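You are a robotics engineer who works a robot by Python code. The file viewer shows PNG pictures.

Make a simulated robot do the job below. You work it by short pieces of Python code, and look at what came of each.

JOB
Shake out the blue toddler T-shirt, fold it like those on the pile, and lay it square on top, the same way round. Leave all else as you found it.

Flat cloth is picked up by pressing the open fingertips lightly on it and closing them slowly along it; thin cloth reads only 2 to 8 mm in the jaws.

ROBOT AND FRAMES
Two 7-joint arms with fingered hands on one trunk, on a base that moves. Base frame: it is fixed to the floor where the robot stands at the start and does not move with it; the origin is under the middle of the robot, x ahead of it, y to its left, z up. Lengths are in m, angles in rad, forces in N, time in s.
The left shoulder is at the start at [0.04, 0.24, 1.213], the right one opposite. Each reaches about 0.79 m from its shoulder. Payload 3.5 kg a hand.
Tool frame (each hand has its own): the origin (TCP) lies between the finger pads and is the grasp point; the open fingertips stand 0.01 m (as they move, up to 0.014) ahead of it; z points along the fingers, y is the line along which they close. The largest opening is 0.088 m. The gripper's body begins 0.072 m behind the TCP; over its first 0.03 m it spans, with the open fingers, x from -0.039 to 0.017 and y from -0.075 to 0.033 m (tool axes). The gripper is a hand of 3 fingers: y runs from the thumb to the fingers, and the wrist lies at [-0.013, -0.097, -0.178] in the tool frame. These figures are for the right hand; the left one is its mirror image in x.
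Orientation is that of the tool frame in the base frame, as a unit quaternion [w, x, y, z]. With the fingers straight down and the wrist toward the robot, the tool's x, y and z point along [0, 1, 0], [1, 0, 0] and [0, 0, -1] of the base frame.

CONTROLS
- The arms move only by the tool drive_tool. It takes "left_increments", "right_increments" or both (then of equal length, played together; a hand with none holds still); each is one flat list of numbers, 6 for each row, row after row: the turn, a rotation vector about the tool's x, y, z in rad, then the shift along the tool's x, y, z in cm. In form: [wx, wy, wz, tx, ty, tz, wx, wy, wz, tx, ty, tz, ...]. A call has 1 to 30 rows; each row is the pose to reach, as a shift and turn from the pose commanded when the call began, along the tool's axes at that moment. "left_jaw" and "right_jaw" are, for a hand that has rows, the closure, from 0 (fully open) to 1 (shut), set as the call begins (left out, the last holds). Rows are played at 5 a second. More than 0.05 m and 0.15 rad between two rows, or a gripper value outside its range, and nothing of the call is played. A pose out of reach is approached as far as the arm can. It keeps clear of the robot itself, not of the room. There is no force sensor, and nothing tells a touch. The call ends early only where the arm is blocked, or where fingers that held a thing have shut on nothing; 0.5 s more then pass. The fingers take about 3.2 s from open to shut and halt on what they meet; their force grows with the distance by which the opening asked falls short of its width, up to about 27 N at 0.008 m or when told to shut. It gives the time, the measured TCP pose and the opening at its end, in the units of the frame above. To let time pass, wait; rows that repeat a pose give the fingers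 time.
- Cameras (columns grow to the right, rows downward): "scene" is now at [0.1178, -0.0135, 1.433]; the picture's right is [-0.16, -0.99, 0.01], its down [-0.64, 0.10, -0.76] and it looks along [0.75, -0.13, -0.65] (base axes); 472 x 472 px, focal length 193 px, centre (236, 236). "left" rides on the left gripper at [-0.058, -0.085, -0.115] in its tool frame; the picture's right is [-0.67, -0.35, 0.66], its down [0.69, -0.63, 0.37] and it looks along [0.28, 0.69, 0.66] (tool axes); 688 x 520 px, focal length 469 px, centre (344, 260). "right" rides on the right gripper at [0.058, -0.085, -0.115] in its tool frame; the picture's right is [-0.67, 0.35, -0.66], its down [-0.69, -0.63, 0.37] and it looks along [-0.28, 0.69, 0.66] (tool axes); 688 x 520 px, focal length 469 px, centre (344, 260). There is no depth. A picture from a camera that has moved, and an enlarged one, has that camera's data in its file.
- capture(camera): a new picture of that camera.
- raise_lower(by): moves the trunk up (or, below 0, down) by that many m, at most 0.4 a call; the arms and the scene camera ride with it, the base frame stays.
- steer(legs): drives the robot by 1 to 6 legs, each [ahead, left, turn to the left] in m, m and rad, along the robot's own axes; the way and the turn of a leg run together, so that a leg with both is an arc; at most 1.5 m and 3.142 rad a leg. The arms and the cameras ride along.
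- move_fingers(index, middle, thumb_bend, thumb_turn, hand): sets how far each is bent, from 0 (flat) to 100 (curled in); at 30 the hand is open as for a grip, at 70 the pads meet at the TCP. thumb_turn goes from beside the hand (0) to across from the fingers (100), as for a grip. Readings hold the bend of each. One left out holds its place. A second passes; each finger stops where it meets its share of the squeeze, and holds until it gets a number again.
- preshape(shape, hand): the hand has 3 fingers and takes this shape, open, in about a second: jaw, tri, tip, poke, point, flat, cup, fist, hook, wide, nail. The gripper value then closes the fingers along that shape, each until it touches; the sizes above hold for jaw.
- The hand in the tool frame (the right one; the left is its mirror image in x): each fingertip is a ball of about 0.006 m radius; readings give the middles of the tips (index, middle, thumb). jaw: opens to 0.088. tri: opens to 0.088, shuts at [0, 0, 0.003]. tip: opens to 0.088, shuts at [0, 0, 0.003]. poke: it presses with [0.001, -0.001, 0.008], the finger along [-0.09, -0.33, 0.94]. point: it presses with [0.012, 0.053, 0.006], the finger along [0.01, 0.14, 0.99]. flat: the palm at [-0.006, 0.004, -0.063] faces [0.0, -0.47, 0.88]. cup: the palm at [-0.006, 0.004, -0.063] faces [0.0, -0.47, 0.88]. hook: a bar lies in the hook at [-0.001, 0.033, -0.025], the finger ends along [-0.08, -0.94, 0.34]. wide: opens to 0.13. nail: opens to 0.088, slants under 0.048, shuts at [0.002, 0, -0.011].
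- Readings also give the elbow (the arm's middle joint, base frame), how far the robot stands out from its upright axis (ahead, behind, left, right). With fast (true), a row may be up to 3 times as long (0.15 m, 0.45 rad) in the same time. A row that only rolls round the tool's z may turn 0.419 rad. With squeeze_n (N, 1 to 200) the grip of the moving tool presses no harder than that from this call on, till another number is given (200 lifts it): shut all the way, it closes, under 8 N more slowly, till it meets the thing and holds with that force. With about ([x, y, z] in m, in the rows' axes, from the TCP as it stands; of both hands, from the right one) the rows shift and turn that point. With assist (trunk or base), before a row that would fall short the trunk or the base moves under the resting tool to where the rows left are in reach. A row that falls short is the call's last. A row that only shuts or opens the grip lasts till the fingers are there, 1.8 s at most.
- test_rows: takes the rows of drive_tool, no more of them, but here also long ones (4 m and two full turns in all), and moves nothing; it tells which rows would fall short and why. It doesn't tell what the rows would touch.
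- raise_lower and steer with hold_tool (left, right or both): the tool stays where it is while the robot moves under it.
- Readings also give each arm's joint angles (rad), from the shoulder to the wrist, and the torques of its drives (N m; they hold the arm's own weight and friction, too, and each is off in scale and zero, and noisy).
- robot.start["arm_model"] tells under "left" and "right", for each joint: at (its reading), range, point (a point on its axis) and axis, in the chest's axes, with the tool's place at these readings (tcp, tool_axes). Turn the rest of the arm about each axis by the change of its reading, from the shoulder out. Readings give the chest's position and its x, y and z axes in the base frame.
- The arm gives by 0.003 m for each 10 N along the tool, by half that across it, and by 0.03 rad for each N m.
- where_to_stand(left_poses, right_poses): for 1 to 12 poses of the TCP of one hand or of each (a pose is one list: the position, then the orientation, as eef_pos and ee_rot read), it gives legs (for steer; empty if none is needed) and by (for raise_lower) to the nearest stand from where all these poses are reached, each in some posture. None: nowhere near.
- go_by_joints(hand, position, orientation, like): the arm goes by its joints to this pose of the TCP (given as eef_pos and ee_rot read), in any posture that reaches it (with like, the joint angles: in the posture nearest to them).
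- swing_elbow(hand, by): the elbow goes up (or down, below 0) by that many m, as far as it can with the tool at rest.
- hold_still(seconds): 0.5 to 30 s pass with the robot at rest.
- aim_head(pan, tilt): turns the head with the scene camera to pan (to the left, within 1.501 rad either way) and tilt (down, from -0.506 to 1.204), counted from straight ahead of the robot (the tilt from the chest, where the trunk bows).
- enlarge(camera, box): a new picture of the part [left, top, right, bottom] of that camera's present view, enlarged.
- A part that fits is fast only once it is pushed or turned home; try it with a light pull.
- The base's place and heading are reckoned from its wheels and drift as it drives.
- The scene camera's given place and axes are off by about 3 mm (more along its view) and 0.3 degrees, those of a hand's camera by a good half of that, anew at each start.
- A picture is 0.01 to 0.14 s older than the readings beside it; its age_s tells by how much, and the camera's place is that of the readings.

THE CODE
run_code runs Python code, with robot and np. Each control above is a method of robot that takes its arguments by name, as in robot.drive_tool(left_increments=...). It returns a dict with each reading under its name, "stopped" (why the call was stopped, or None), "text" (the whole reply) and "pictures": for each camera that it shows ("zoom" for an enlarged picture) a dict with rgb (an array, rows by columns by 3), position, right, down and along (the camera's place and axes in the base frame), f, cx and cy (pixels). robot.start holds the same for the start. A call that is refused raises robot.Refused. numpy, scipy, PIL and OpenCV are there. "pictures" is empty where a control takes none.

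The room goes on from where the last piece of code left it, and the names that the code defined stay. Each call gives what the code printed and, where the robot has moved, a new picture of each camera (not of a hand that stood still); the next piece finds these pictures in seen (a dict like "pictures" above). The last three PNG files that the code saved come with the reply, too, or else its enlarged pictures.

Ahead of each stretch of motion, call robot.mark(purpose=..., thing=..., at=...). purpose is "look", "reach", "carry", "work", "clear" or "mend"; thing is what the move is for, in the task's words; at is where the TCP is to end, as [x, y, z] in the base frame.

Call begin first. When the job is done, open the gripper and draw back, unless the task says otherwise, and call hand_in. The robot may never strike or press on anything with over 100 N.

Request:
begin()

```text
The code runs in /workdir/runs/start0.
t: 0.0
left_eef_pos: [0.46, 0.2515, 0.9735]
left_ee_rot: [-0.001, 0.708, 0.707, 0.0]
left_finger_gap: 0.0878
left_shape: jaw
left_bend: [30.0, 30.0, 30.0, 97.0]
left_fingertips: [[-0.0044, 0.0486, 0.0016], [0.0088, 0.0505, 0.003], [-0.0006, -0.0492, 0.0017]]
left_joint angles: [0.403, 0.354, 0.01, 2.161, 1.115, -2.281, 1.105]
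left_joint torques: [9.11, 3.99, 1.66, 2.77, -0.05, 0.18, 0.03]
left_elbow: [0.166, 0.334, 0.955]
right_eef_pos: [0.4393, -0.1568, 0.9513]
right_ee_rot: [0.0, 0.707, 0.707, -0.001]
right_finger_gap: 0.0878
right_shape: jaw
right_bend: [30.0, 30.0, 30.0, 97.0]
right_fingertips: [[0.0049, 0.0496, 0.0021], [-0.0084, 0.05, 0.0021], [0.0003, -0.0502, 0.002]]
right_joint angles: [0.34, -0.101, -0.089, 2.19, 0.634, -2.267, 0.904]
right_joint torques: [7.18, -1.04, 0.06, 4.21, 0.08, 0.12, -0.02]
right_elbow: [0.137, -0.199, 0.93]
trunk travel left (down, up): [-0.29, 0.165]
robot x, y, heading: [-0.0001, 0.0014, 0.003]
stands out: [0.52, 0.23, 0.4, 0.3]
chest position: [-0.0054, 0.0007, 1.2141]
chest axes: [[0.9971, 0.0, -0.0755], [0.0, 1.0, -0.0005], [0.0755, 0.0005, 0.9971]]
head pan, tilt: [-0.164, 0.628]
at 0 s; pictures: scene, right, left
```

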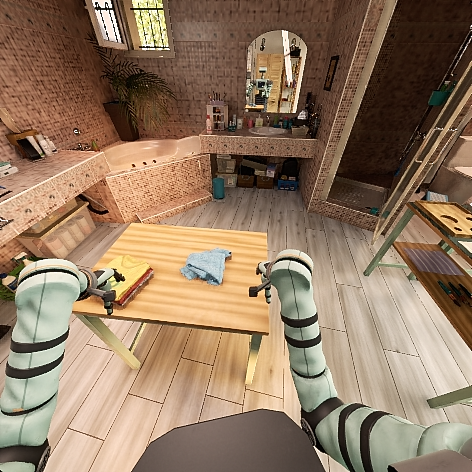

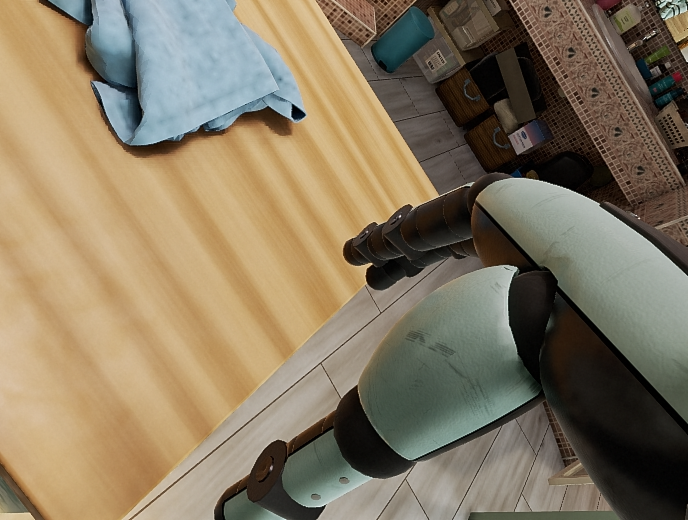

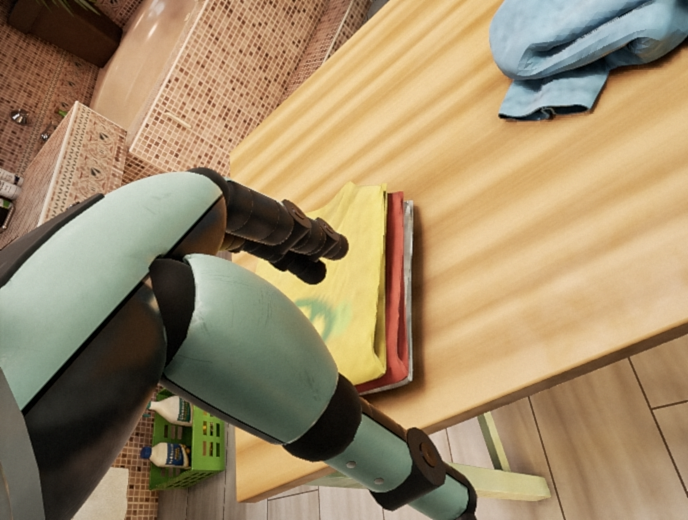

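```python
r=robot.enlarge(camera="scene", box=[60,210,290,350])
print(r['text'])
r2=robot.enlarge(camera="scene", box=[85,240,165,320])
r3=robot.enlarge(camera="scene", box=[165,228,245,308])
for k,p in robot.start['pictures'].items():
    print(k,{a:b for a,b in p.items() if a!='rgb'})
print(robot.start.keys())
print(robot.start['arm_model'])
from PIL import Image
Image.fromarray(r['pictures']['zoom']['rgb']).save('a.png')
Image.fromarray(r2['pictures']['zoom']['rgb']).save('b.png')
Image.fromarray(r3['pictures']['zoom']['rgb']).save('c.png')
```

```text
2.05 times; it has an f, cx and cy of its own
scene {'position': array([ 0.1178, -0.0135,  1.433 ]), 'right': array([-0.1629, -0.9866,  0.0129]), 'down': array([-0.6395,  0.0956, -0.7628]), 'along': array([ 0.7514, -0.1324, -0.6465]), 'f': 193.1, 'cx': 236.0, 'cy': 236.0, 'age_s': 0.044}
right {'position': array([ 0.3543, -0.0987,  1.0671]), 'right': array([ 0.3495, -0.6703,  0.6546]), 'down': array([-0.6297, -0.6854, -0.3656]), 'along': array([ 0.6937, -0.2845, -0.6617]), 'f': 469.0, 'cx': 344.0, 'cy': 260.0, 'age_s': 0.044}
left {'position': array([0.3742, 0.1936, 1.0891]), 'right': array([-0.351 , -0.6671, -0.6572]), 'down': array([-0.6288,  0.688 , -0.3625]), 'along': array([ 0.694 ,  0.286 , -0.6609]), 'f': 469.0, 'cx': 344.0, 'cy': 260.0, 'age_s': 0.028}
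dict_keys(['stopped', 'text', 't', 'left_eef_pos', 'left_ee_rot', 'left_finger_gap', 'left_shape', 'left_bend', 'left_fingertips', 'left_joint angles', 'left_joint torques', 'left_elbow', 'right_eef_pos', 'right_ee_rot', 'right_finger_gap', 'right_shape', 'right_bend', 'right_fingertips', 'right_joint angles', 'right_joint torques', 'right_elbow', 'trunk travel left (down, up)', 'robot x, y, heading', 'stands out', 'chest position', 'chest axes', 'head pan, tilt', 'pictures', 'arm_model'])
{'left': {'at': [0.40387, 0.35413, 0.01047, 2.16142, 1.11492, -2.28062, 1.10462], 'range': [[-1.15192, 2.96706], [-0.40143, 2.56563], [-2.56563, 2.56563], [0.03491, 2.51327], [-2.86234, 2.86234], [-2.86234, 2.86234], [-3.00197, 3.00197]], 'point': [[0.0375, 0.1724, 0.0012], [0.0453, 0.2393, 0.0027], [0.0809, 0.2685, -0.075], [0.1905, 0.3336, -0.2453], [0.2645, 0.3151, -0.1871], [0.3701, 0.2629, -0.0325], [0.4064, 0.2629, -0.0738]], 'axis': [[0.0006, -0.9552, -0.296], [0.9188, -0.1163, 0.3771], [-0.394, -0.3234, 0.8603], [0.0316, -0.9402, -0.339], [-0.5436, 0.2685, -0.7953], [-0.912, -0.387, -0.1363], [-0.6603, -0.0008, 0.751]], 'slides': [False, False, False, False, False, False, False], 'tcp': [0.4801, 0.2505, -0.2026], 'tool_axes': [[0.0021, 1.0, 0.0029], [0.9972, -0.0023, 0.0754], [0.0754, 0.0027, -0.9972]]}, 'right': {'at': [0.33999, -0.10193, -0.08831, 2.19039, 0.63338, -2.26718, 0.90408], 'range': [[-1.15192, 2.96706], [-0.40143, 2.56563], [-2.56563, 2.56563], [0.03491, 2.51327], [-2.86234, 2.86234], [-2.86234, 2.86234], [-3.00197, 3.00197]], 'point': [[0.0375, -0.1737, 0.001], [0.0442, -0.2407, 0.002], [0.072, -0.2301, -0.0832], [0.1639, -0.1999, -0.2728], [0.2393, -0.1865, -0.215], [0.3512, -0.1705, -0.0568], [0.3875, -0.1705, -0.0981]], 'axis': [[-0.0005, -0.9555, 0.295], [-0.9421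, -0.0984, -0.3205], [0.3088, 0.1178, -0.9438], [0.2132, -0.9756, -0.052], [0.5753, 0.0823, 0.8138], [0.8412, -0.5356, 0.074], [0.6607, 0.0001, -0.7507]], 'slides': [False, False, False, False, False, False, False], 'tcp': [0.4613, -0.1578, -0.2268], 'tool_axes': [[0.0001, 1.0, 0.0002], [0.9971, -0.0001, 0.0759], [0.0759, 0.0002, -0.9971]]}}
at 0 s; pictures: a.png, b.png, c.png
```

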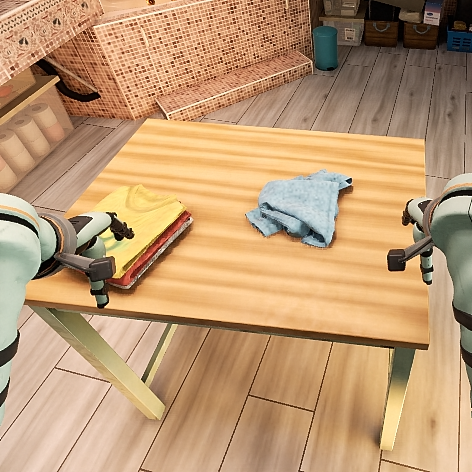

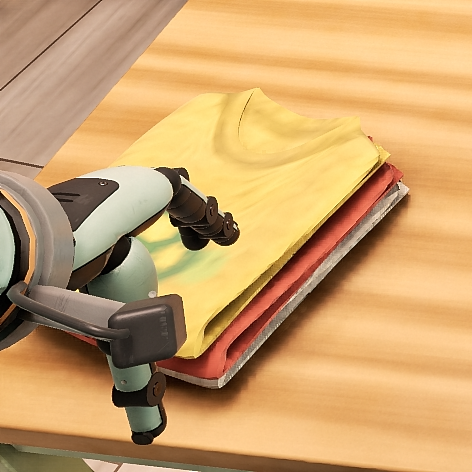

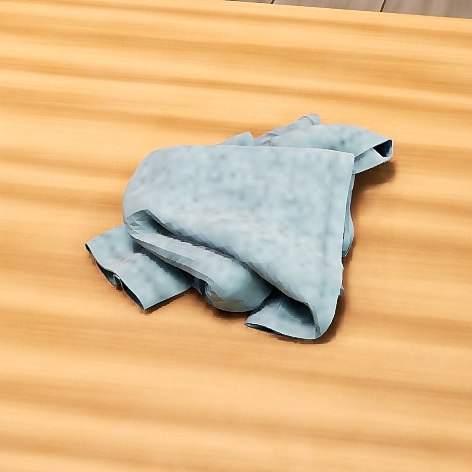

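```python
import cv2, numpy as np
from PIL import Image
def save(p,name):
    Image.fromarray(p['rgb'] if isinstance(p,dict) else p).save(name)
def zoom(cam,box,name=None):
    p=robot.enlarge(camera=cam,box=[int(v) for v in box])['pictures']['zoom']
    if name: save(p,name)
    return p
def ray(p,u,v):
    d=np.array(p['along'])+np.array(p['right'])*(u-p['cx'])/p['f']+np.array(p['down'])*(v-p['cy'])/p['f']
    return np.array(p['position']),d/np.linalg.norm(d)
def onz(p,u,v,z):
    o,d=ray(p,u,v); return o+d*(z-o[2])/d[2]
def proj(p,X):
    X=np.array(X)-p['position']; a=X@p['along']
    return np.array([p['cx']+p['f']*(X@p['right'])/a, p['cy']+p['f']*(X@p['down'])/a]).T
def tri(*obs):
    A=np.zeros((3,3));b=np.zeros(3);rs=[]
    for p,u,v in obs:
        o,d=ray(p,u,v);M=np.eye(3)-np.outer(d,d);A+=M;b+=M@o;rs.append((o,d))
    X=np.linalg.solve(A,b)
    return X,[float(np.linalg.norm(np.cross(X-o,d))) for o,d in rs]
S0=robot.start['pictures']
zs=r3['pictures']['zoom']; zp=r2['pictures']['zoom']; zt=r['pictures']['zoom']
zl=zoom('left',[230,150,490,410],'a.png')
zl2=zoom('left',[468,0,688,166],'b.png')
zr=zoom('right',[30,0,330,227],'c.png')
for z in (zl,zl2,zr): print(z['rgb'].shape,z['f'],z['cx'],z['cy'])
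```

```text
(520, 688, 3) 938.0 312.0 220.0
(520, 688, 3) 1466.7 -387.8 813.1
(520, 688, 3) 1074.3 719.7 595.6
at 0 s; pictures: a.png, b.png, c.png
```

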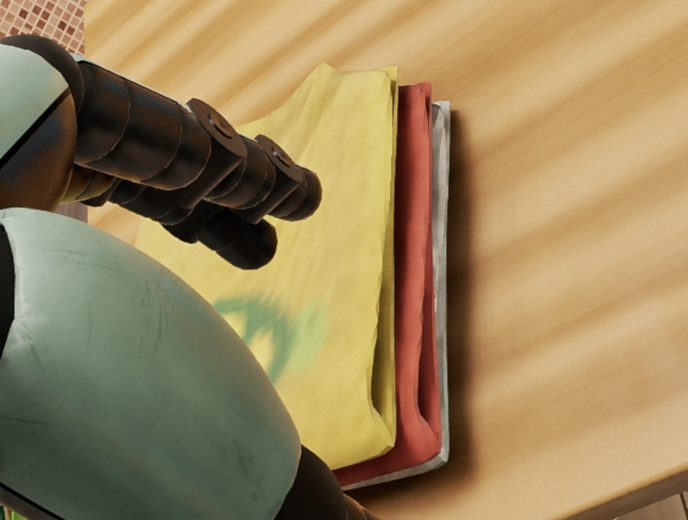

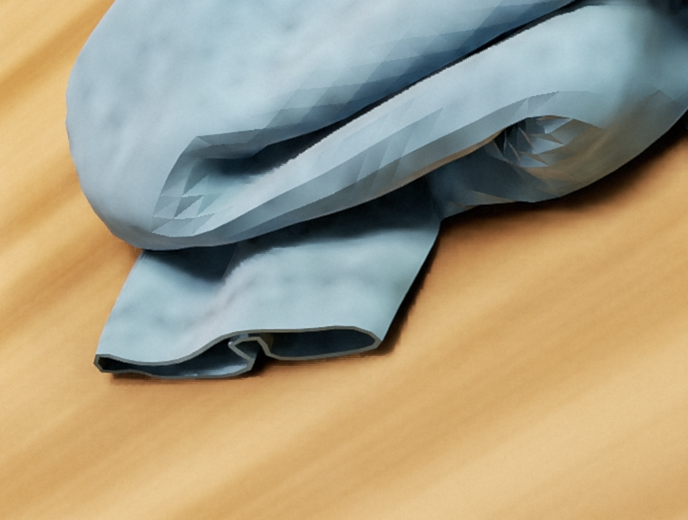

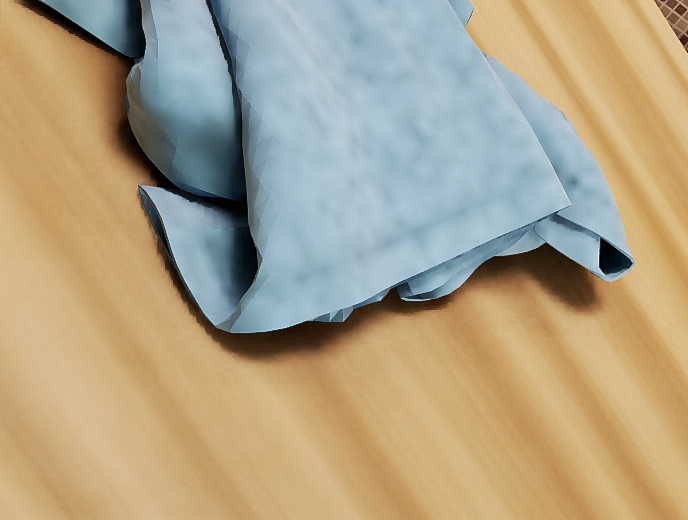

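```python
np.set_printoptions(precision=4,suppress=True,linewidth=150)
print('slvL',tri((zs,86,243),(zl2,96,358)))
print('slvL2',tri((zs,145,308),(zl2,380,343)))
print('hem near',tri((zs,246,323),(zr,139,187)))
print('hem far',tri((zs,354,154),(zr,571,206)))
print('hem bend',tri((zs,317,338),(zr,232,332)))
print('slvR',tri((zs,391,141),(zr,633,262)))
print('pile gray near',tri((zp,221,386),(zl,447,462)))
print('pile gray far',tri((zp,409,190),(zl,449,102)))
print('pile yellow near',tri((zp,196,357),(zl,393,447)))
print('pile yellow far',tri((zp,390,154),(zl,397,67)))
print('pile yellow neckR',tri((zp,358,118),(zl,325,63)))
for z in (0.72,0.74,0.76):
  print(z,[onz(zt,*c,z) for c in [(147,119),(424,139),(428,344),(25,300)]])
print('table far-left',tri((zt,147,119),(S0['left'],231,155)))
```

```text
slvL (array([0.7005, 0.1321, 0.7692]), [0.0021260300245207597, 0.0021260300245207167])
slvL2 (array([0.6383, 0.0891, 0.7631]), [0.0023834400855958695, 0.0023834400855961956])
hem near (array([0.6168, 0.0196, 0.7608]), [0.0018976020003036854, 0.0018976020003037808])
hem far (array([ 0.7436, -0.0735,  0.791 ]), [0.00010556359637983672, 0.00010556359637987184])
hem bend (array([ 0.6083, -0.0295,  0.7472]), [0.00017652764999134146, 0.00017652764999148202])
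slvR (array([ 0.7643, -0.1064,  0.7805]), [0.0006902231528764681, 0.0006902231528764873])
pile gray near (array([0.5477, 0.3242, 0.7849]), [0.0015239540521438475, 0.0015239540521439028])
pile gray far (array([0.7063, 0.2408, 0.7634]), [0.0011756663496963486, 0.0011756663496965275])
pile yellow near (array([0.5404, 0.3204, 0.8288]), [0.0011505887538910118, 0.001150588753890986])
pile yellow far (array([0.7064, 0.2434, 0.8037]), [0.001542270581935567, 0.001542270581935729])
pile yellow neckR (array([0.7382, 0.2685, 0.8115]), [0.0016329347785179504, 0.0016329347785178862])
0.72 [array([1.1629, 0.4536, 0.72  ]), array([ 0.9492, -0.3413,  0.72  ]), array([ 0.3985, -0.1878,  0.72  ]), array([0.5964, 0.5407, 0.72  ])]
0.74 [array([1.1336, 0.4405, 0.74  ]), array([ 0.9258, -0.3321,  0.74  ]), array([ 0.3906, -0.1829,  0.74  ]), array([0.5829, 0.5251, 0.74  ])]
0.76 [array([1.1043, 0.4274, 0.76  ]), array([ 0.9025, -0.3229,  0.76  ]), array([ 0.3828, -0.1781,  0.76  ]), array([0.5695, 0.5096, 0.76  ])]
table far-left (array([1.1209, 0.433 , 0.7478]), [0.0019562313568646694, 0.0019562313568647887])
at 0 s; pictures: none, as the robot has not moved
```

```python
def topview(p,z,xr=(0.3,1.2),yr=(-0.4,0.65),s=800,grid=0.1,ang=0.0,org=(0,0)):
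    # image: up = +x', left=+y'
    H=int((xr[1]-xr[0])*s);W=int((yr[1]-yr[0])*s)
    xs=xr[1]-(np.arange(H)+.5)/s; ys=yr[1]-(np.arange(W)+.5)/s
    X,Y=np.meshgrid(xs,ys,indexing='ij')
    c,sn=np.cos(ang),np.sin(ang)
    P=np.stack([org[0]+c*X-sn*Y,org[1]+sn*X+c*Y,np.full_like(X,z)],-1).reshape(-1,3)
    uv=proj(p,P).reshape(H,W,2).astype(np.float32)
    im=cv2.remap(p['rgb'],uv[...,0]-.5,uv[...,1]-.5,cv2.INTER_CUBIC).copy()
    if grid:
        ov=im.copy()
        for x in np.arange(np.ceil(xr[0]/grid-1e-6)*grid,xr[1],grid):
            r_=int((xr[1]-x)*s);cv2.line(ov,(0,r_),(W,r_),(0,0,0),1);cv2.putText(im,f'{x:.2f}',(2,r_-2),0,0.4,(0,0,255),1);cv2.putText(ov,f'{x:.2f}',(2,r_-2),0,0.4,(0,0,255),1)
        for y in np.arange(np.ceil(yr[0]/grid-1e-6)*grid,yr[1],grid):
            c_=int((yr[1]-y)*s);cv2.line(ov,(c_,0),(c_,H),(0,0,0),1);cv2.putText(im,f'{y:.2f}',(c_+2,12),0,0.4,(0,0,255),1);cv2.putText(ov,f'{y:.2f}',(c_+2,12),0,0.4,(0,0,255),1)
        im=cv2.addWeighted(im,0.7,ov,0.3,0)
    return im
save(topview(zt,0.75),'a.png')
save(topview(zp,0.81,xr=(0.45,0.9),yr=(0.15,0.6),s=1600,grid=0.05),'b.png')
save(topview(zs,0.77,xr=(0.5,0.9),yr=(-0.2,0.2),s=1800,grid=0.05),'c.png')
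```

```text
at 0 s; pictures: a.png, b.png, c.png
```

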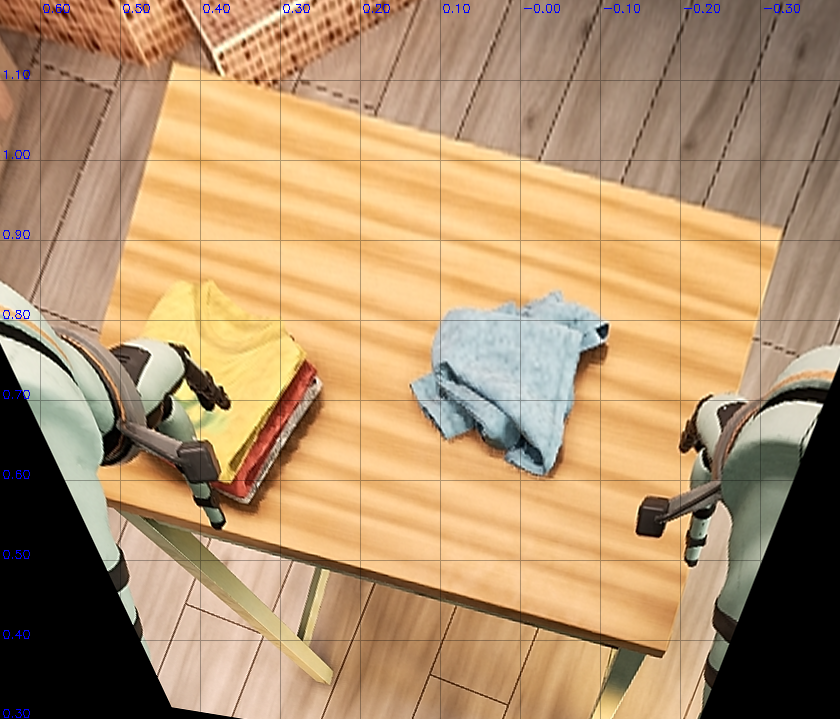

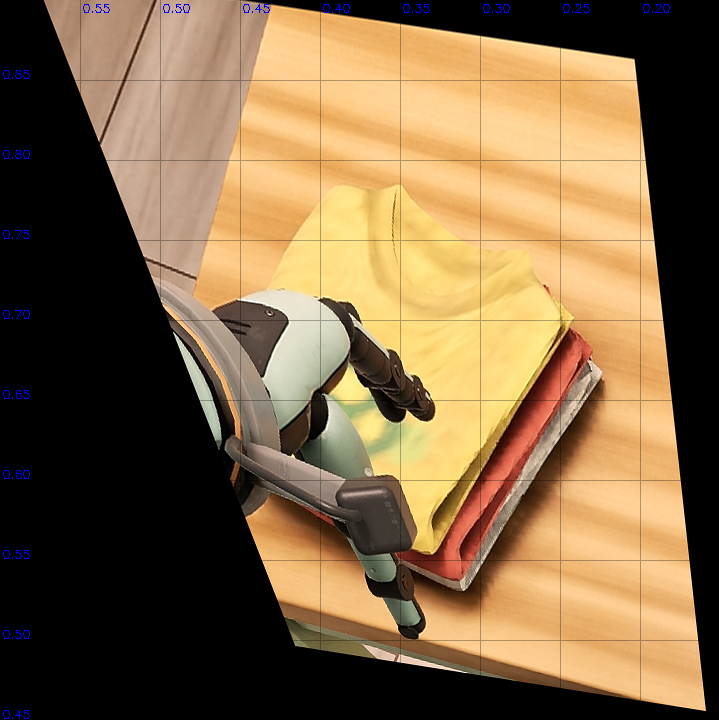

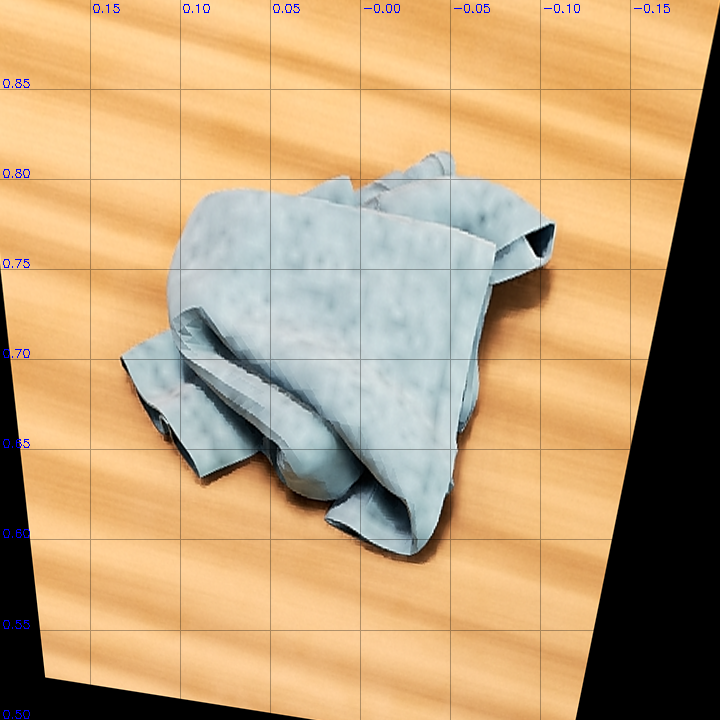

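```python
from scipy.spatial.transform import Rotation as Rot
def q2R(q): return Rot.from_quat([q[1],q[2],q[3],q[0]]).as_matrix()
def R2q(R):
    q=Rot.from_matrix(R).as_quat(); return [float(q[3]),float(q[0]),float(q[1]),float(q[2])]
R0=np.array([[0,1,0],[1,0,0],[0,0,-1.]]).T
def ori(yaw,pitch=0,roll=0):
    # yaw: heading of tool y (deg); pitch>0: fingers lean forward (toward tool y heading); roll about heading axis
    return Rot.from_euler('z',yaw,degrees=True).as_matrix()@Rot.from_euler('x',roll,degrees=True).as_matrix()@Rot.from_euler('y',-pitch,degrees=True).as_matrix()@R0
TA=np.radians(-15.3); TO=np.array([0.387,-0.18])
U=np.array([np.cos(TA),np.sin(TA)]);V=np.array([-np.sin(TA),np.cos(TA)])
def T(u,v,z=0.75): return np.array([*(TO+u*U+v*V),z])
def toT(P): d=np.array(P)[:2]-TO; return np.array([d@U,d@V,*np.array(P)[2:]])
def pose(P,R): return [float(v) for v in P]+R2q(R)
for umax in (0.3,0.38,0.45):
    w=robot.where_to_stand(left_poses=[pose(T(umax,0.37,0.755),ori(-15)),pose(T(0.08,0.37,0.755),ori(-15))],right_poses=[pose(T(umax,0.13,0.755),ori(-15)),pose(T(0.08,0.13,0.755),ori(-15))])
    print(umax,w['text'])
def rows_for(cur,poses):
    P0,Rc=cur; out=[]
    for P,R in poses:
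        out+=list(Rot.from_matrix(Rc.T@R).as_rotvec())+list(100*Rc.T@(np.array(P)-P0))
    return [float(v) for v in out]
st=robot.start
def cur(h): return np.array(st[h+'_eef_pos']),q2R(st[h+'_ee_rot'])
for x in (0.55,0.6,0.65,0.7,0.75):
    t=robot.test_rows(right_increments=rows_for(cur('right'),[([x,-0.12,0.755],ori(0))]))
    print(x,t['text'])
```

```text
0.3 legs: [[0.225, 0.15, 0.0], [0.0, 0.0, -0.262]]
by: -0.1
0.38 legs: [[0.225, 0.15, 0.0], [0.0, 0.0, -0.262]]
by: -0.1
0.45 legs: [[0.3, 0.375, 0.0], [0.0, 0.0, -0.524]]
by: -0.2
0.55 every row is in reach
right fingertips at the last pose, as now bent (base frame): [[0.598, -0.115, 0.755], [0.599, -0.129, 0.754], [0.499, -0.12, 0.755]]
0.6 every row is in reach
right fingertips at the last pose, as now bent (base frame): [[0.648, -0.115, 0.755], [0.649, -0.129, 0.754], [0.549, -0.12, 0.756]]
0.65 every row is in reach
right fingertips at the last pose, as now bent (base frame): [[0.698, -0.115, 0.755], [0.699, -0.129, 0.754], [0.599, -0.12, 0.756]]
0.7 right hand would fall short: row 1 (row 1: the arm is stretched; short by 0.041 m and 0.0 rad; the last pose is in reach with the trunk moved by -0.15 m; with assist the robot looks for a place from which the rows are in reach)
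right fingertips at the last pose, as now bent (base frame): [[0.748, -0.115, 0.755], [0.749, -0.129, 0.754], [0.649, -0.12, 0.756]]
0.75 right hand would fall short: row 1 (row 1: the arm is stretched; short by 0.085 m and 0.0 rad; the last pose is in reach with the trunk moved by -0.2 m; with assist the robot looks for a place from which the rows are in reach)
right fingertips at the last pose, as now bent (base frame): [[0.798, -0.115, 0.755], [0.799, -0.129, 0.754], [0.699, -0.12, 0.756]]
at 0 s; pictures: scene
```

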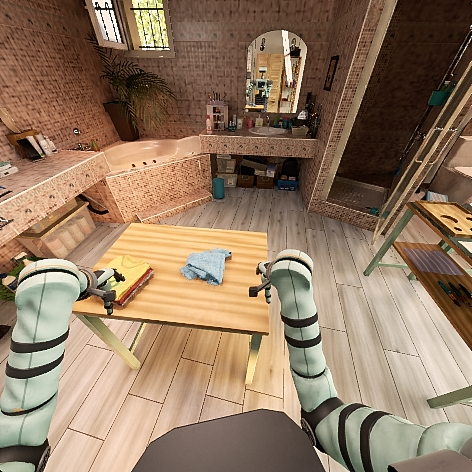

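```python
for c in [(382,450),(397,450),(160,420),(150,417),(147,385)]:
    P=onz(zt,*c,0.0);print(c,P,toT(P))
zb=zoom('scene',[100,330,380,472],'a.png')
z1=zoom('right',[180,30,320,150],'b.png')
z2=zoom('scene',[195,235,245,285],'c.png')
```

```text
(382, 450) [ 0.4108 -0.1424  0.    ] [0.013  0.0426 0.    ]
(397, 450) [ 0.4037 -0.1859  0.    ] [ 0.0177 -0.0013  0.    ]
(160, 420) [0.5928 0.5139 0.    ] [0.0154 0.7236 0.    ]
(150, 417) [0.6059 0.5458 0.    ] [0.0196 0.7578 0.    ]
(147, 385) [0.7009 0.5764 0.    ] [0.1032 0.8124 0.    ]
at 0 s; pictures: a.png, b.png, c.png
```

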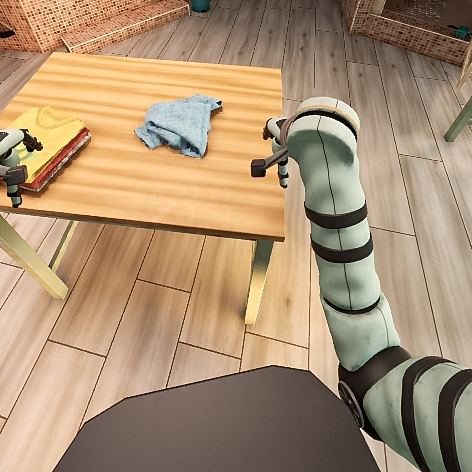

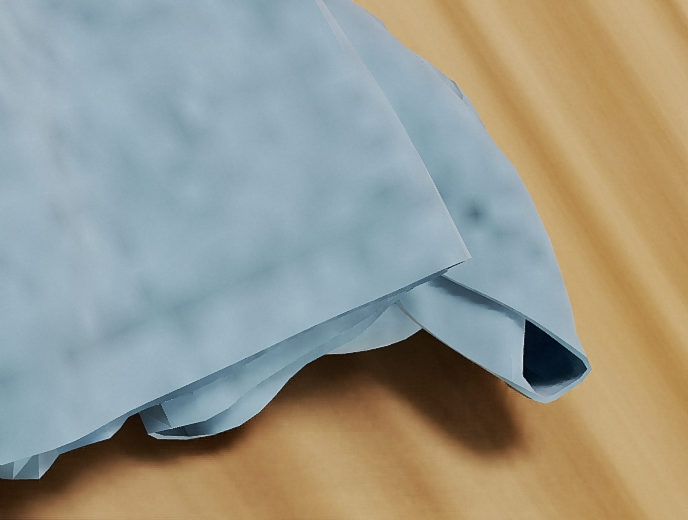

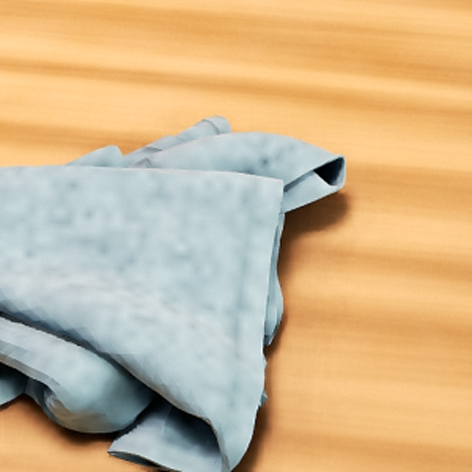

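```python
robot.mark(purpose="reach",thing="blue toddler T-shirt",at=[0.74,-0.07,0.80])
st=robot.steer(legs=[[0.152,0.168,-0.27]])
print(st['text'])
zt=zoom('scene',[40,200,340,430],'a.png')
```

```text
t: 2.2
left_eef_pos: [0.6836, 0.2681, 0.973]
left_ee_rot: [-0.002, 0.795, 0.607, -0.002]
left_finger_gap: 0.0878
left_shape: jaw
left_bend: [30.0, 30.0, 30.0, 97.0]
left_fingertips: [[-0.0044, 0.0486, 0.0016], [0.0088, 0.0505, 0.003], [-0.0006, -0.0492, 0.0017]]
left_joint angles: [0.407, 0.353, 0.01, 2.161, 1.117, -2.285, 1.107]
left_joint torques: [8.7, 3.67, 1.91, 2.85, 0.03, 0.13, 0.08]
left_elbow: [0.42, 0.424, 0.955]
right_eef_pos: [0.5571, -0.1204, 0.9506]
right_ee_rot: [0.0, 0.794, 0.607, -0.002]
right_finger_gap: 0.0878
right_shape: jaw
right_bend: [30.0, 30.0, 30.0, 97.0]
right_fingertips: [[0.0049, 0.0496, 0.0021], [-0.0084, 0.05, 0.0021], [0.0003, -0.0502, 0.002]]
right_joint angles: [0.342, -0.101, -0.087, 2.189, 0.634, -2.267, 0.904]
right_joint torques: [6.65, -1.16, -0.05, 4.44, 0.06, 0.01, -0.03]
right_elbow: [0.253, -0.083, 0.93]
trunk travel left (down, up): [-0.29, 0.165]
robot x, y, heading: [0.1735, 0.1453, -0.268]
stands out: [0.52, 0.26, 0.4, 0.3]
chest position: [0.169, 0.1481, 1.2141]
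chest axes: [[0.9623, -0.2609, -0.0767], [0.2615, 0.9652, -0.0016], [0.0745, -0.0185, 0.997]]
head pan, tilt: [-0.164, 0.628]
at 2 s; pictures: scene, right, left, a.png
```

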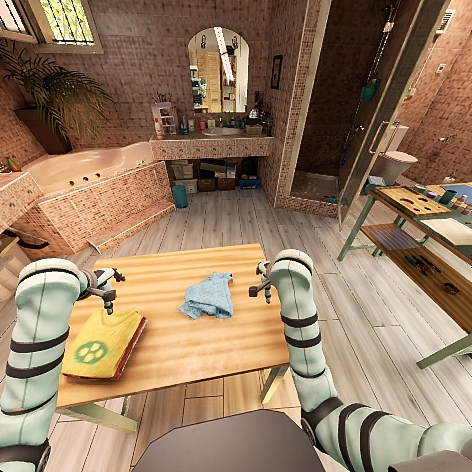

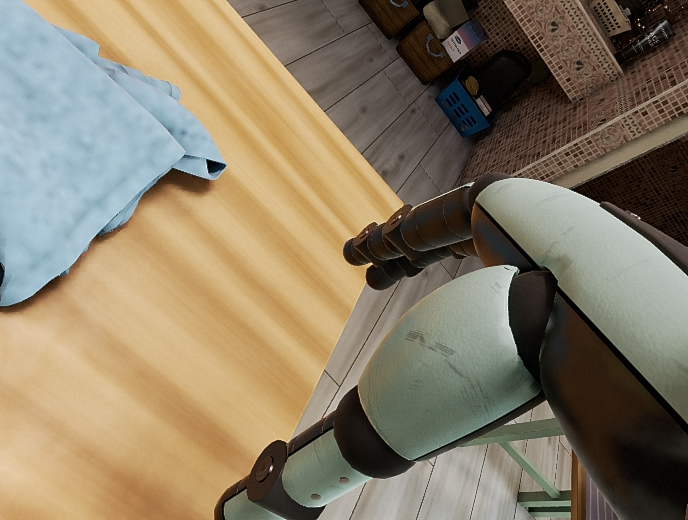

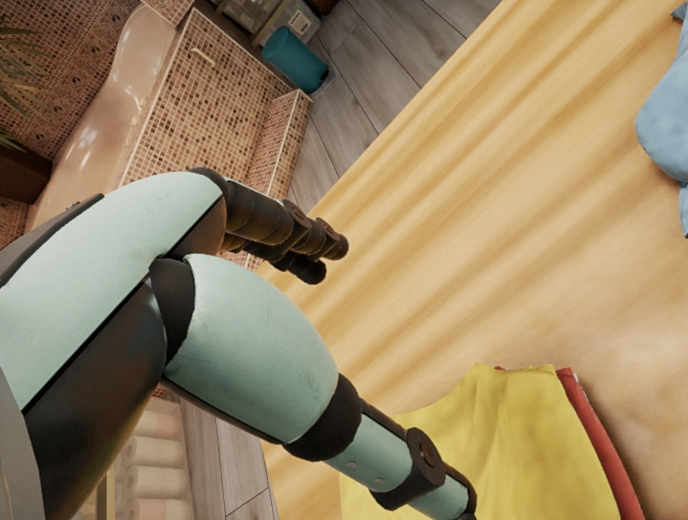

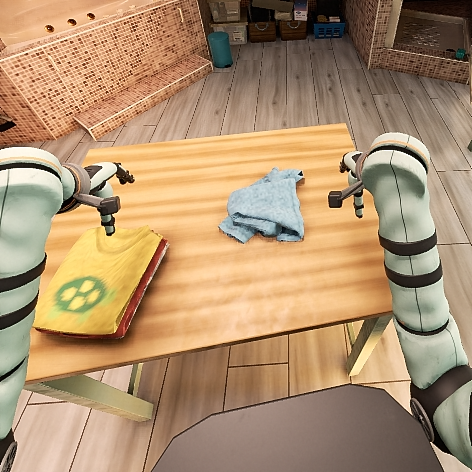

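```python
S1=dict(seen)
zp1=zoom('scene',[55,298,155,398],'a.png')
zs1=zoom('scene',[168,257,246,335],'b.png')
zr1=zoom('right',[0,20,300,247],'c.png')
```

```text
at 2 s; pictures: a.png, b.png, c.png
```

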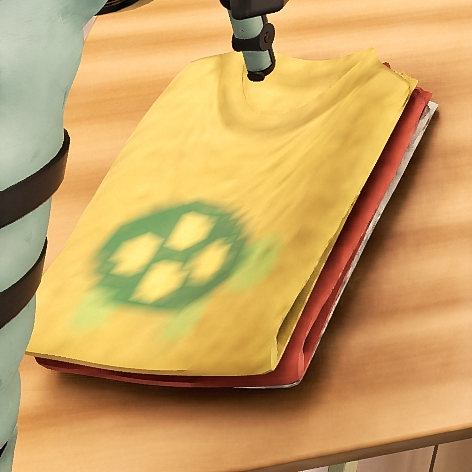

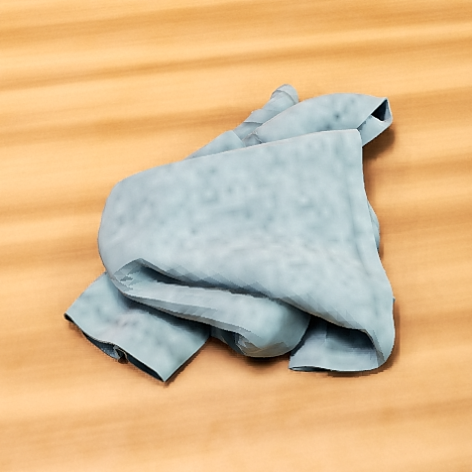

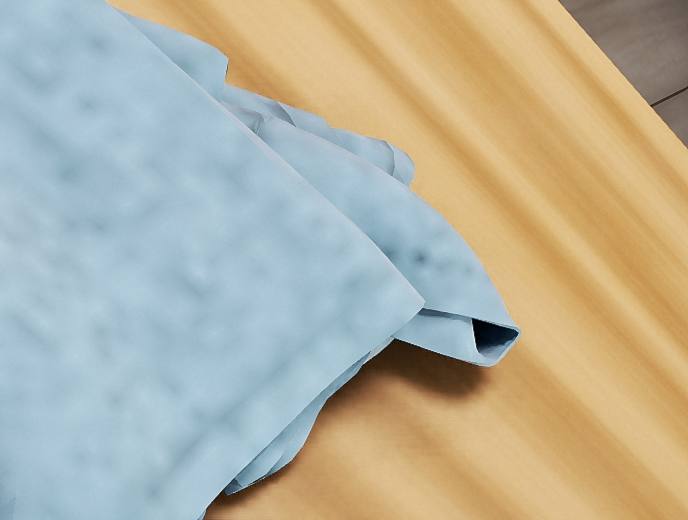

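```python
def show(n,*obs):
    X,e=tri(*obs);print(n,X,'T',toT(X),np.round(e,4));return X
A=show('A',(zs1,360,129),(zr1,425,303))
A=show('A all',(zs1,360,129),(zr1,425,303),(zs,354,154),(zr,571,206))
show('A rr',(zr1,425,303),(zr,571,206))
B=show('B',(zs1,289,368),(zs,246,323),(zr,139,187))
show('slvR',(zs1,387,98),(zr1,519,331))
show('slvR all',(zs1,387,98),(zr1,519,331),(zs,391,141),(zr,633,262))
show('slvL',(zs1,65,315),(zs,86,243),(zl2,96,358))
show('slvL2',(zs1,165,381),(zs,145,308),(zl2,380,343))
show('neck',(zs1,290,86),(zr1,410,160),(zs,316,115))
show('y far right',(zp1,417,80),(zp,390,154),(zl,397,67))
show('y neckR',(zp1,374,48),(zp,358,118),(zl,325,63))
show('y near right',(zp1,272,372),(zp,196,357),(zl,393,447))
show('gray far right',(zp1,438,104),(zp,409,190),(zl,449,102))
show('gray near right',(zp1,298,385),(zp,221,386),(zl,447,462))
zt1=zt
c=show('table far right',(zt1,345,123),(r['pictures']['zoom'],424,139))
for cc in [(345,123),(87,150),(30,380),(392,310)]: print(toT(onz(zt1,*cc,0.75)))
def tv(p,z,ur=(-0.03,0.58),vr=(-0.03,0.8),s=1000,grid=0.05): return topview(p,z,ur,vr,s,grid,TA,TO)
save(tv(zp1,0.815,(-0.02,0.3),(0.42,0.76),2200),'a.png')
save(tv(zs1,0.78,(0.1,0.45),(0.1,0.45),2200),'b.png')
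```

```text
A [ 0.7346 -0.0744  0.7962] T [0.3074 0.1935 0.7962] [0.0015 0.0015]
A all [ 0.7333 -0.0737  0.7989] T [0.306  0.1939 0.7989] [0.0012 0.0021 0.0022 0.0007]
A rr [ 0.7301 -0.0736  0.8001] T [0.3028 0.1932 0.8001] [0.0007 0.0007]
B [0.6178 0.0197 0.7599] T [0.1699 0.2535 0.7599] [0.0004 0.0017 0.0021]
slvR [ 0.7694 -0.1094  0.7725] T [0.3502 0.169  0.7725] [0.0009 0.0009]
slvR all [ 0.7618 -0.1065  0.7822] T [0.3421 0.1698 0.7822] [0.001  0.0017 0.0011 0.0006]
slvL [0.6997 0.1323 0.7698] T [0.2192 0.3838 0.7698] [0.0005 0.0022 0.0021]
slvL2 [0.6388 0.0889 0.7627] T [0.1719 0.3258 0.7627] [0.0004 0.0023 0.0025]
neck [ 0.8018 -0.0487  0.78  ] T [0.3654 0.236  0.78  ] [0.0005 0.0017 0.0014]
y far right [0.7052 0.2434 0.8046] T [0.1952 0.4924 0.8046] [0.0006 0.0015 0.0016]
y neckR [0.739  0.2688 0.8109] T [0.2211 0.5258 0.8109] [0.0001 0.0016 0.0017]
y near right [0.5532 0.3308 0.8095] T [0.0255 0.5366 0.8095] [0.0006 0.0015 0.0012]
gray far right [0.7065 0.2408 0.7632] T [0.1972 0.4902 0.7632] [0.0002 0.0012 0.0012]
gray near right [0.5557 0.3306 0.772 ] T [0.028 0.537 0.772] [0.0005 0.0017 0.0016]
table far right [ 0.9021 -0.3225  0.7596] T [ 0.5345 -0.0015  0.7596] [0.0007 0.0007]
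[ 0.5437 -0.0045  0.75  ]
[0.5397 0.7888 0.75  ]
[-0.0033  0.6835  0.75  ]
[-0.0006  0.0407  0.75  ]
at 2 s; pictures: a.png, b.png
```

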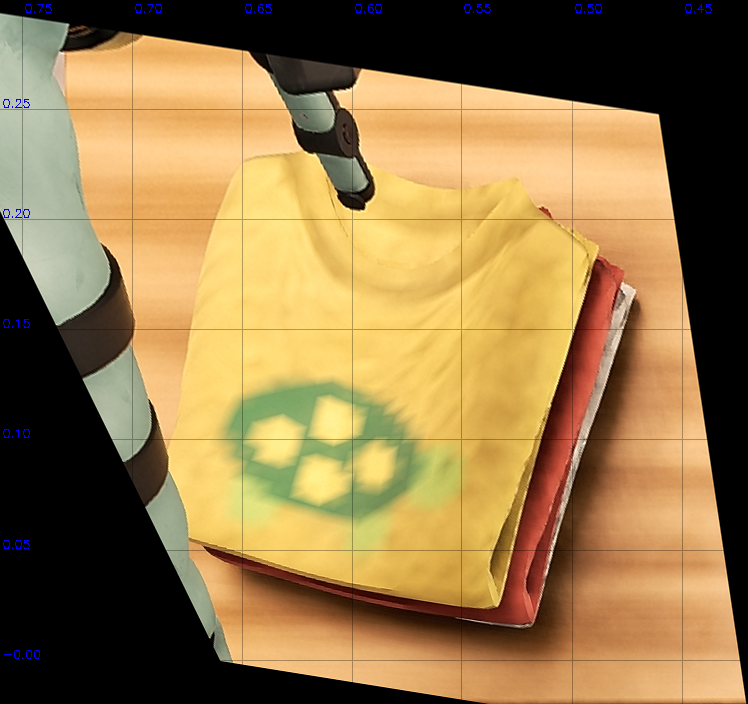

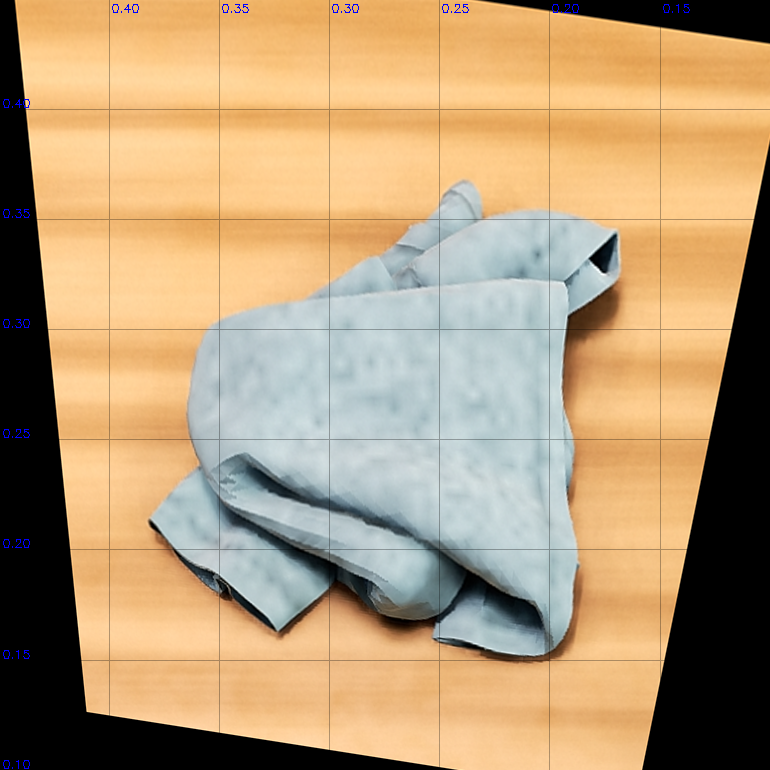

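```python
from scipy.ndimage import gaussian_filter as gf
def hp(p,z,ur,vr):
    im=topview(p,z,ur,vr,1000,0,TA,TO).astype(float)[...,2]
    a=gf(im,1.5)-gf(im,8);return a[12:-12,12:-12]
zA=zoom('scene',[130,235,290,395]); zB=zoom('scene',[200,235,290,325]); zC=zoom('scene',[110,250,200,340])
for nm,p1,p2,ur,vr in [('R1',zB,S1['right'],(0.37,0.52),(0.06,0.2)),('R1b',zA,S1['right'],(0.15,0.3),(0.03,0.16)),('L1',zC,S1['left'],(0.28,0.5),(0.4,0.55)),('R0',zA,S0['right'],(0.03,0.25),(0.03,0.16)),('L0',zA,S0['left'],(0.03,0.16),(0.33,0.46))]:
    cs=[]
    zz=np.arange(0.73,0.775,0.001)
    for z in zz:
        a=hp(p1,z,ur,vr);b=hp(p2,z,ur,vr);cs.append(np.corrcoef(a.ravel(),b.ravel())[0,1])
    print(nm,zz[np.argmax(cs)],max(cs))
```

```text
R1 0.746 0.9832827016309228
R1b 0.775 0.12592317554898116
L1 0.739 0.8408930775363899
R0 0.735 0.5657506388684322
L0 0.746 0.9213143941108171
at 2 s; pictures: 026_zoom.png, 027_zoom.png, 028_zoom.png
```

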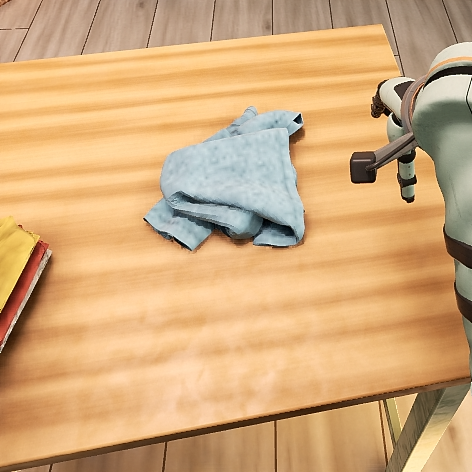

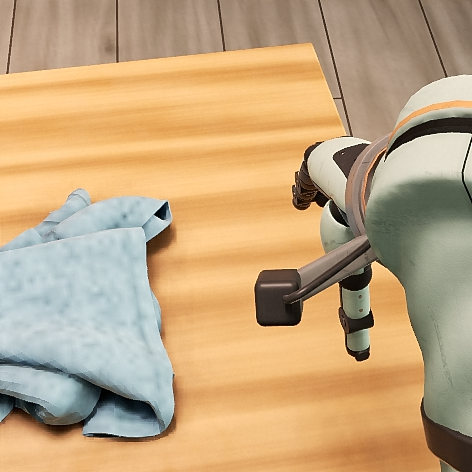

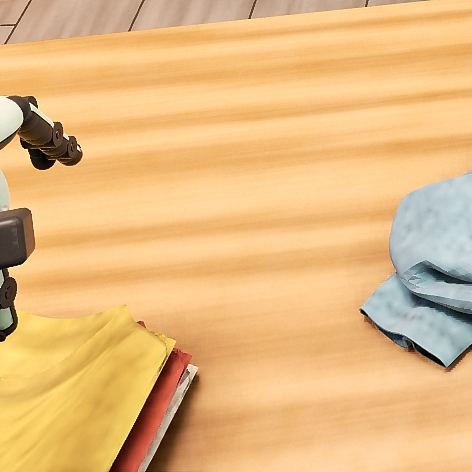

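```python
from scipy.spatial.transform import Slerp
from scipy.interpolate import PchipInterpolator, CubicSpline
TD=np.degrees(TA)
def oT(yaw,pitch=0,roll=0): return ori(yaw+TD,pitch,roll)
CMD={}
def sync(force=False):
    for h in ('left','right'):
        m=cur(h)
        if force or h not in CMD: CMD[h]=m
        else:
            dp=np.linalg.norm(CMD[h][0]-m[0]); da=Rot.from_matrix(CMD[h][1].T@m[1]).magnitude()
            if dp>0.006 or da>0.05: print('!! cmd differs',h,CMD[h][0]-m[0],da)
sync(True)
def path(start,wps,n,ease=True,knots=None):
    pts=[start]+list(wps)
    P=np.array([p[0] for p in pts]);Rs=Rot.from_matrix(np.array([p[1] for p in pts]))
    if knots is None:
        d=[max(np.linalg.norm(P[i+1]-P[i]),(Rs[i].inv()*Rs[i+1]).magnitude()/3,1e-5) for i in range(len(P)-1)]
        s=np.r_[0,np.cumsum(d)];s/=s[-1]
    else: s=np.array(knots,float)
    t=np.arange(1,n+1)/n
    if ease: t=0.5*t+0.5*(3*t**2-2*t**3)
    t=np.clip(t,0,1)
    Pi=PchipInterpolator(s,P)(t);Ri=Slerp(s,Rs)(t).as_matrix()
    return list(zip(Pi,Ri))
def maxstep(start,ps):
    pts=[start]+ps
    return max(np.linalg.norm(b[0]-a[0]) for a,b in zip(pts,pts[1:])),max(Rot.from_matrix(a[1].T@b[1]).magnitude() for a,b in zip(pts,pts[1:]))
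def plan(left=None,right=None,n=None,vmax=0.04,wmax=0.135,ease=True,knots=None):
    W={h:w for h,w in (('left',left),('right',right)) if w}
    for k in ([n] if n else range(1,61)):
        ps={h:path(CMD[h],w,k,ease,knots) for h,w in W.items()}
        ms=[maxstep(CMD[h],ps[h]) for h in W]
        if n or all(a<=vmax and b<=wmax for a,b in ms): return ps
    raise Exception('too long')
def test(ps):
    t=robot.test_rows(**{h+'_increments':rows_for(CMD[h],p) for h,p in ps.items()})
    return t['text']
def brief():
    for h in ('left','right'):
        print(h,'T',toT(st[h+'_eef_pos']),'gap',st[h+'_finger_gap'],'elbow',toT(st[h+'_elbow']),'q',st[h+'_joint angles'])
    print('t',st['t'],'stopped',st['stopped'])
def play(ps,quiet=False,**kw):
    global st
    n=len(next(iter(ps.values())))
    for i in range(0,n,30):
        st=robot.drive_tool(**{h+'_increments':rows_for(CMD[h],p[i:i+30]) for h,p in ps.items()},**kw)
        if st['stopped']:
            print('STOPPED',st['stopped']);sync(True);brief();return False
        for h,p in ps.items(): CMD[h]=p[i:i+30][-1]
    sync()
    if not quiet: brief()
    return True
def jaw(g): return float(np.clip(1-g/0.088,0,1))
for yaw,pitch in [(90,0),(90,30),(70,30),(60,20),(45,0)]:
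    print(yaw,pitch,test({'right':[(T(0.29,0.2,0.79),oT(yaw,pitch))]}).split('\n')[0])
for u,yaw,pitch in [(0.38,0,0),(0.43,0,25),(0.43,0,0),(0.41,60,0),(0.41,90,0)]:
    print(u,yaw,pitch,test({'right':[(T(u,0.13,0.76),oT(yaw,pitch))]}).split('\n')[0])
```

```text
90 0 right hand would fall short: row 1 (row 1: the arm is stretched; short by 0.009 m and 0.052 rad; the last pose is in reach with the trunk moved by -0.1 m; with assist the robot looks for a place from which the rows are in reach)
90 30 right hand would fall short: row 1 (row 1: the arm is stretched; short by 0.023 m and 0.157 rad; the last pose is in reach with the trunk moved by -0.15 m; with assist the robot looks for a place from which the rows are in reach)
70 30 every row is in reach
60 20 every row is in reach
45 0 every row is in reach
0.38 0 0 right hand would fall short: row 1 (row 1: the arm is stretched; short by 0.012 m and 0.0 rad; the last pose is in reach with the trunk moved by -0.1 m; with assist the robot looks for a place from which the rows are in reach)
0.43 0 25 right hand would fall short: row 1 (row 1: the arm is stretched; short by 0.029 m and 0.035 rad; the last pose is in reach with the trunk moved by -0.1 m; with assist the robot looks for a place from which the rows are in reach)
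0.43 0 0 right hand would fall short: row 1 (row 1: the arm is stretched; short by 0.057 m and 0.0 rad; the last pose is in reach with the trunk moved by -0.15 m; with assist the robot looks for a place from which the rows are in reach)
0.41 60 0 right hand would fall short: row 1 (row 1: the arm is stretched; short by 0.069 m and 0.227 rad; the last pose is in reach with the trunk moved by -0.2 m; with assist the robot looks for a place from which the rows are in reach)
0.41 90 0 right hand would fall short: row 1 (row 1: the arm is stretched; short by 0.093 m and 0.454 rad; the last pose is in reach with the trunk moved by -0.25 m; with assist the robot looks for a place from which the rows are in reach)
at 2 s; pictures: scene
```

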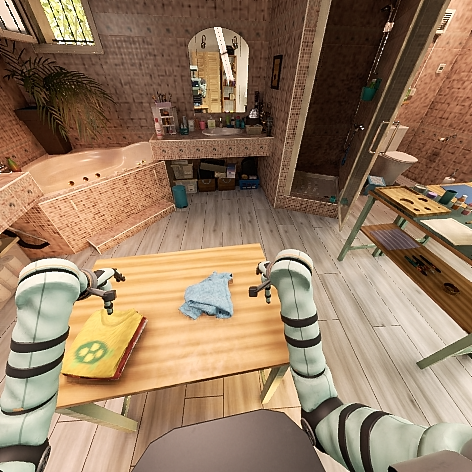

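```python
robot.mark(purpose="reach",thing="blue toddler T-shirt, upper hem corner",at=[float(v) for v in T(0.29,0.2,0.795)])
st=robot.raise_lower(by=-0.1); sync(True); brief(); print(st['chest position'],st['chest axes'],st['stands out'])
ps=plan(right=[(T(0.285,0.145,0.835),oT(75,28))])
print(test(ps))
```

```text
left T [0.1659 0.5094 0.875 ] gap 0.0878 elbow [-0.1066  0.6852  0.896 ] q [0.469, 0.74, -0.14, 2.306, 1.293, -2.162, 1.414]
right T [0.1467 0.1009 0.8519] gap 0.0878 elbow [-0.1134 -0.0289  0.825 ] q [0.445, 0.22, -0.253, 2.332, 0.977, -2.463, 1.388]
t 3.9 stopped None
[0.1998, 0.1385, 1.1108] [[0.9482, -0.257, -0.1867], [0.2615, 0.9652, -0.0007], [0.1804, -0.0482, 0.9824]] [0.52, 0.26, 0.5, 0.35]
every row is in reach
right fingertips at the last pose, as now bent (base frame): [[0.718, -0.074, 0.857], [0.73, -0.08, 0.856], [0.678, -0.152, 0.811]]
at 4 s; pictures: scene, right, left
```

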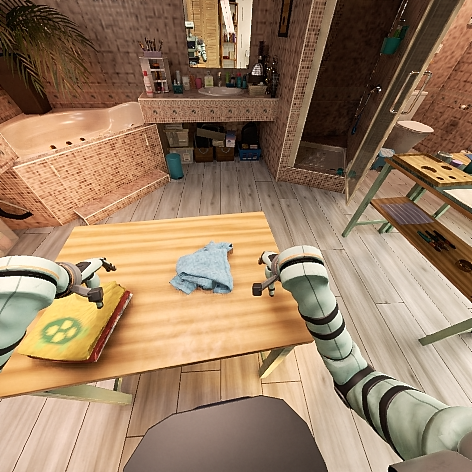

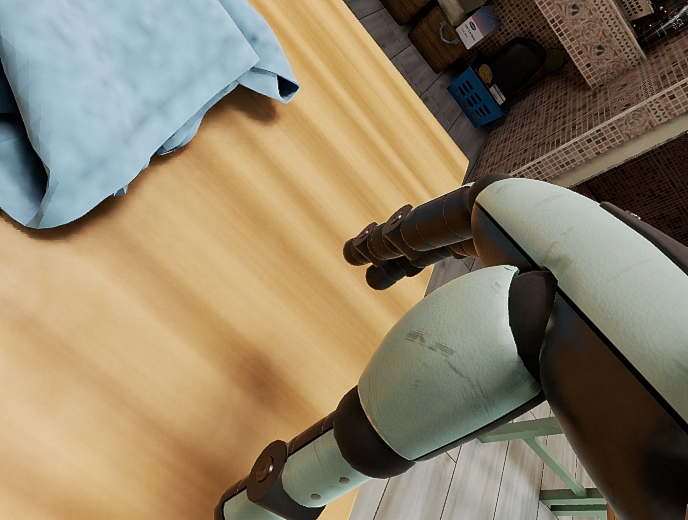

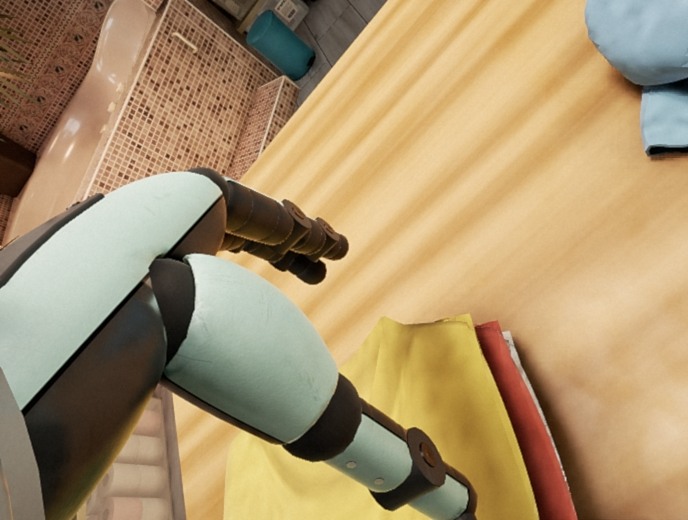

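```python
S2=dict(seen)
zr2=zoom('right',[0,0,320,242])
# table height from the two right-camera views (vertical baseline) and left
for nm,p1,p2,ur,vr in [('R',S2['right'],S1['right'],(0.37,0.52),(0.06,0.2)),('L',S2['left'],S1['left'],(0.28,0.5),(0.4,0.55))]:
    zz=np.arange(0.73,0.775,0.001);cs=[np.corrcoef(hp(p1,z,ur,vr).ravel(),hp(p2,z,ur,vr).ravel())[0,1] for z in zz]
    print(nm,zz[np.argmax(cs)],max(cs))
play(ps,right_jaw=jaw(0.05))
print(st['right_fingertips'])
zr3=zoom('right',[120,80,480,352],'a.png')
```

```text
R 0.761 0.965941912392326
L 0.759 0.9777687531352579
left T [0.1667 0.5091 0.8738] gap 0.0878 elbow [-0.1073  0.6839  0.896 ] q [0.466, 0.738, -0.14, 2.304, 1.292, -2.159, 1.41]
right T [0.2847 0.1448 0.8353] gap 0.0513 elbow [-0.0251 -0.0826  0.893 ] q [0.752, 0.464, -0.147, 1.363, 1.944, -1.477, -0.646]
t 7.6 stopped None
[[0.0058, 0.03, 0.0038], [-0.0093, 0.0315, 0.0037], [0.0004, -0.0319, 0.0038]]
at 8 s; pictures: scene, right, a.png
```

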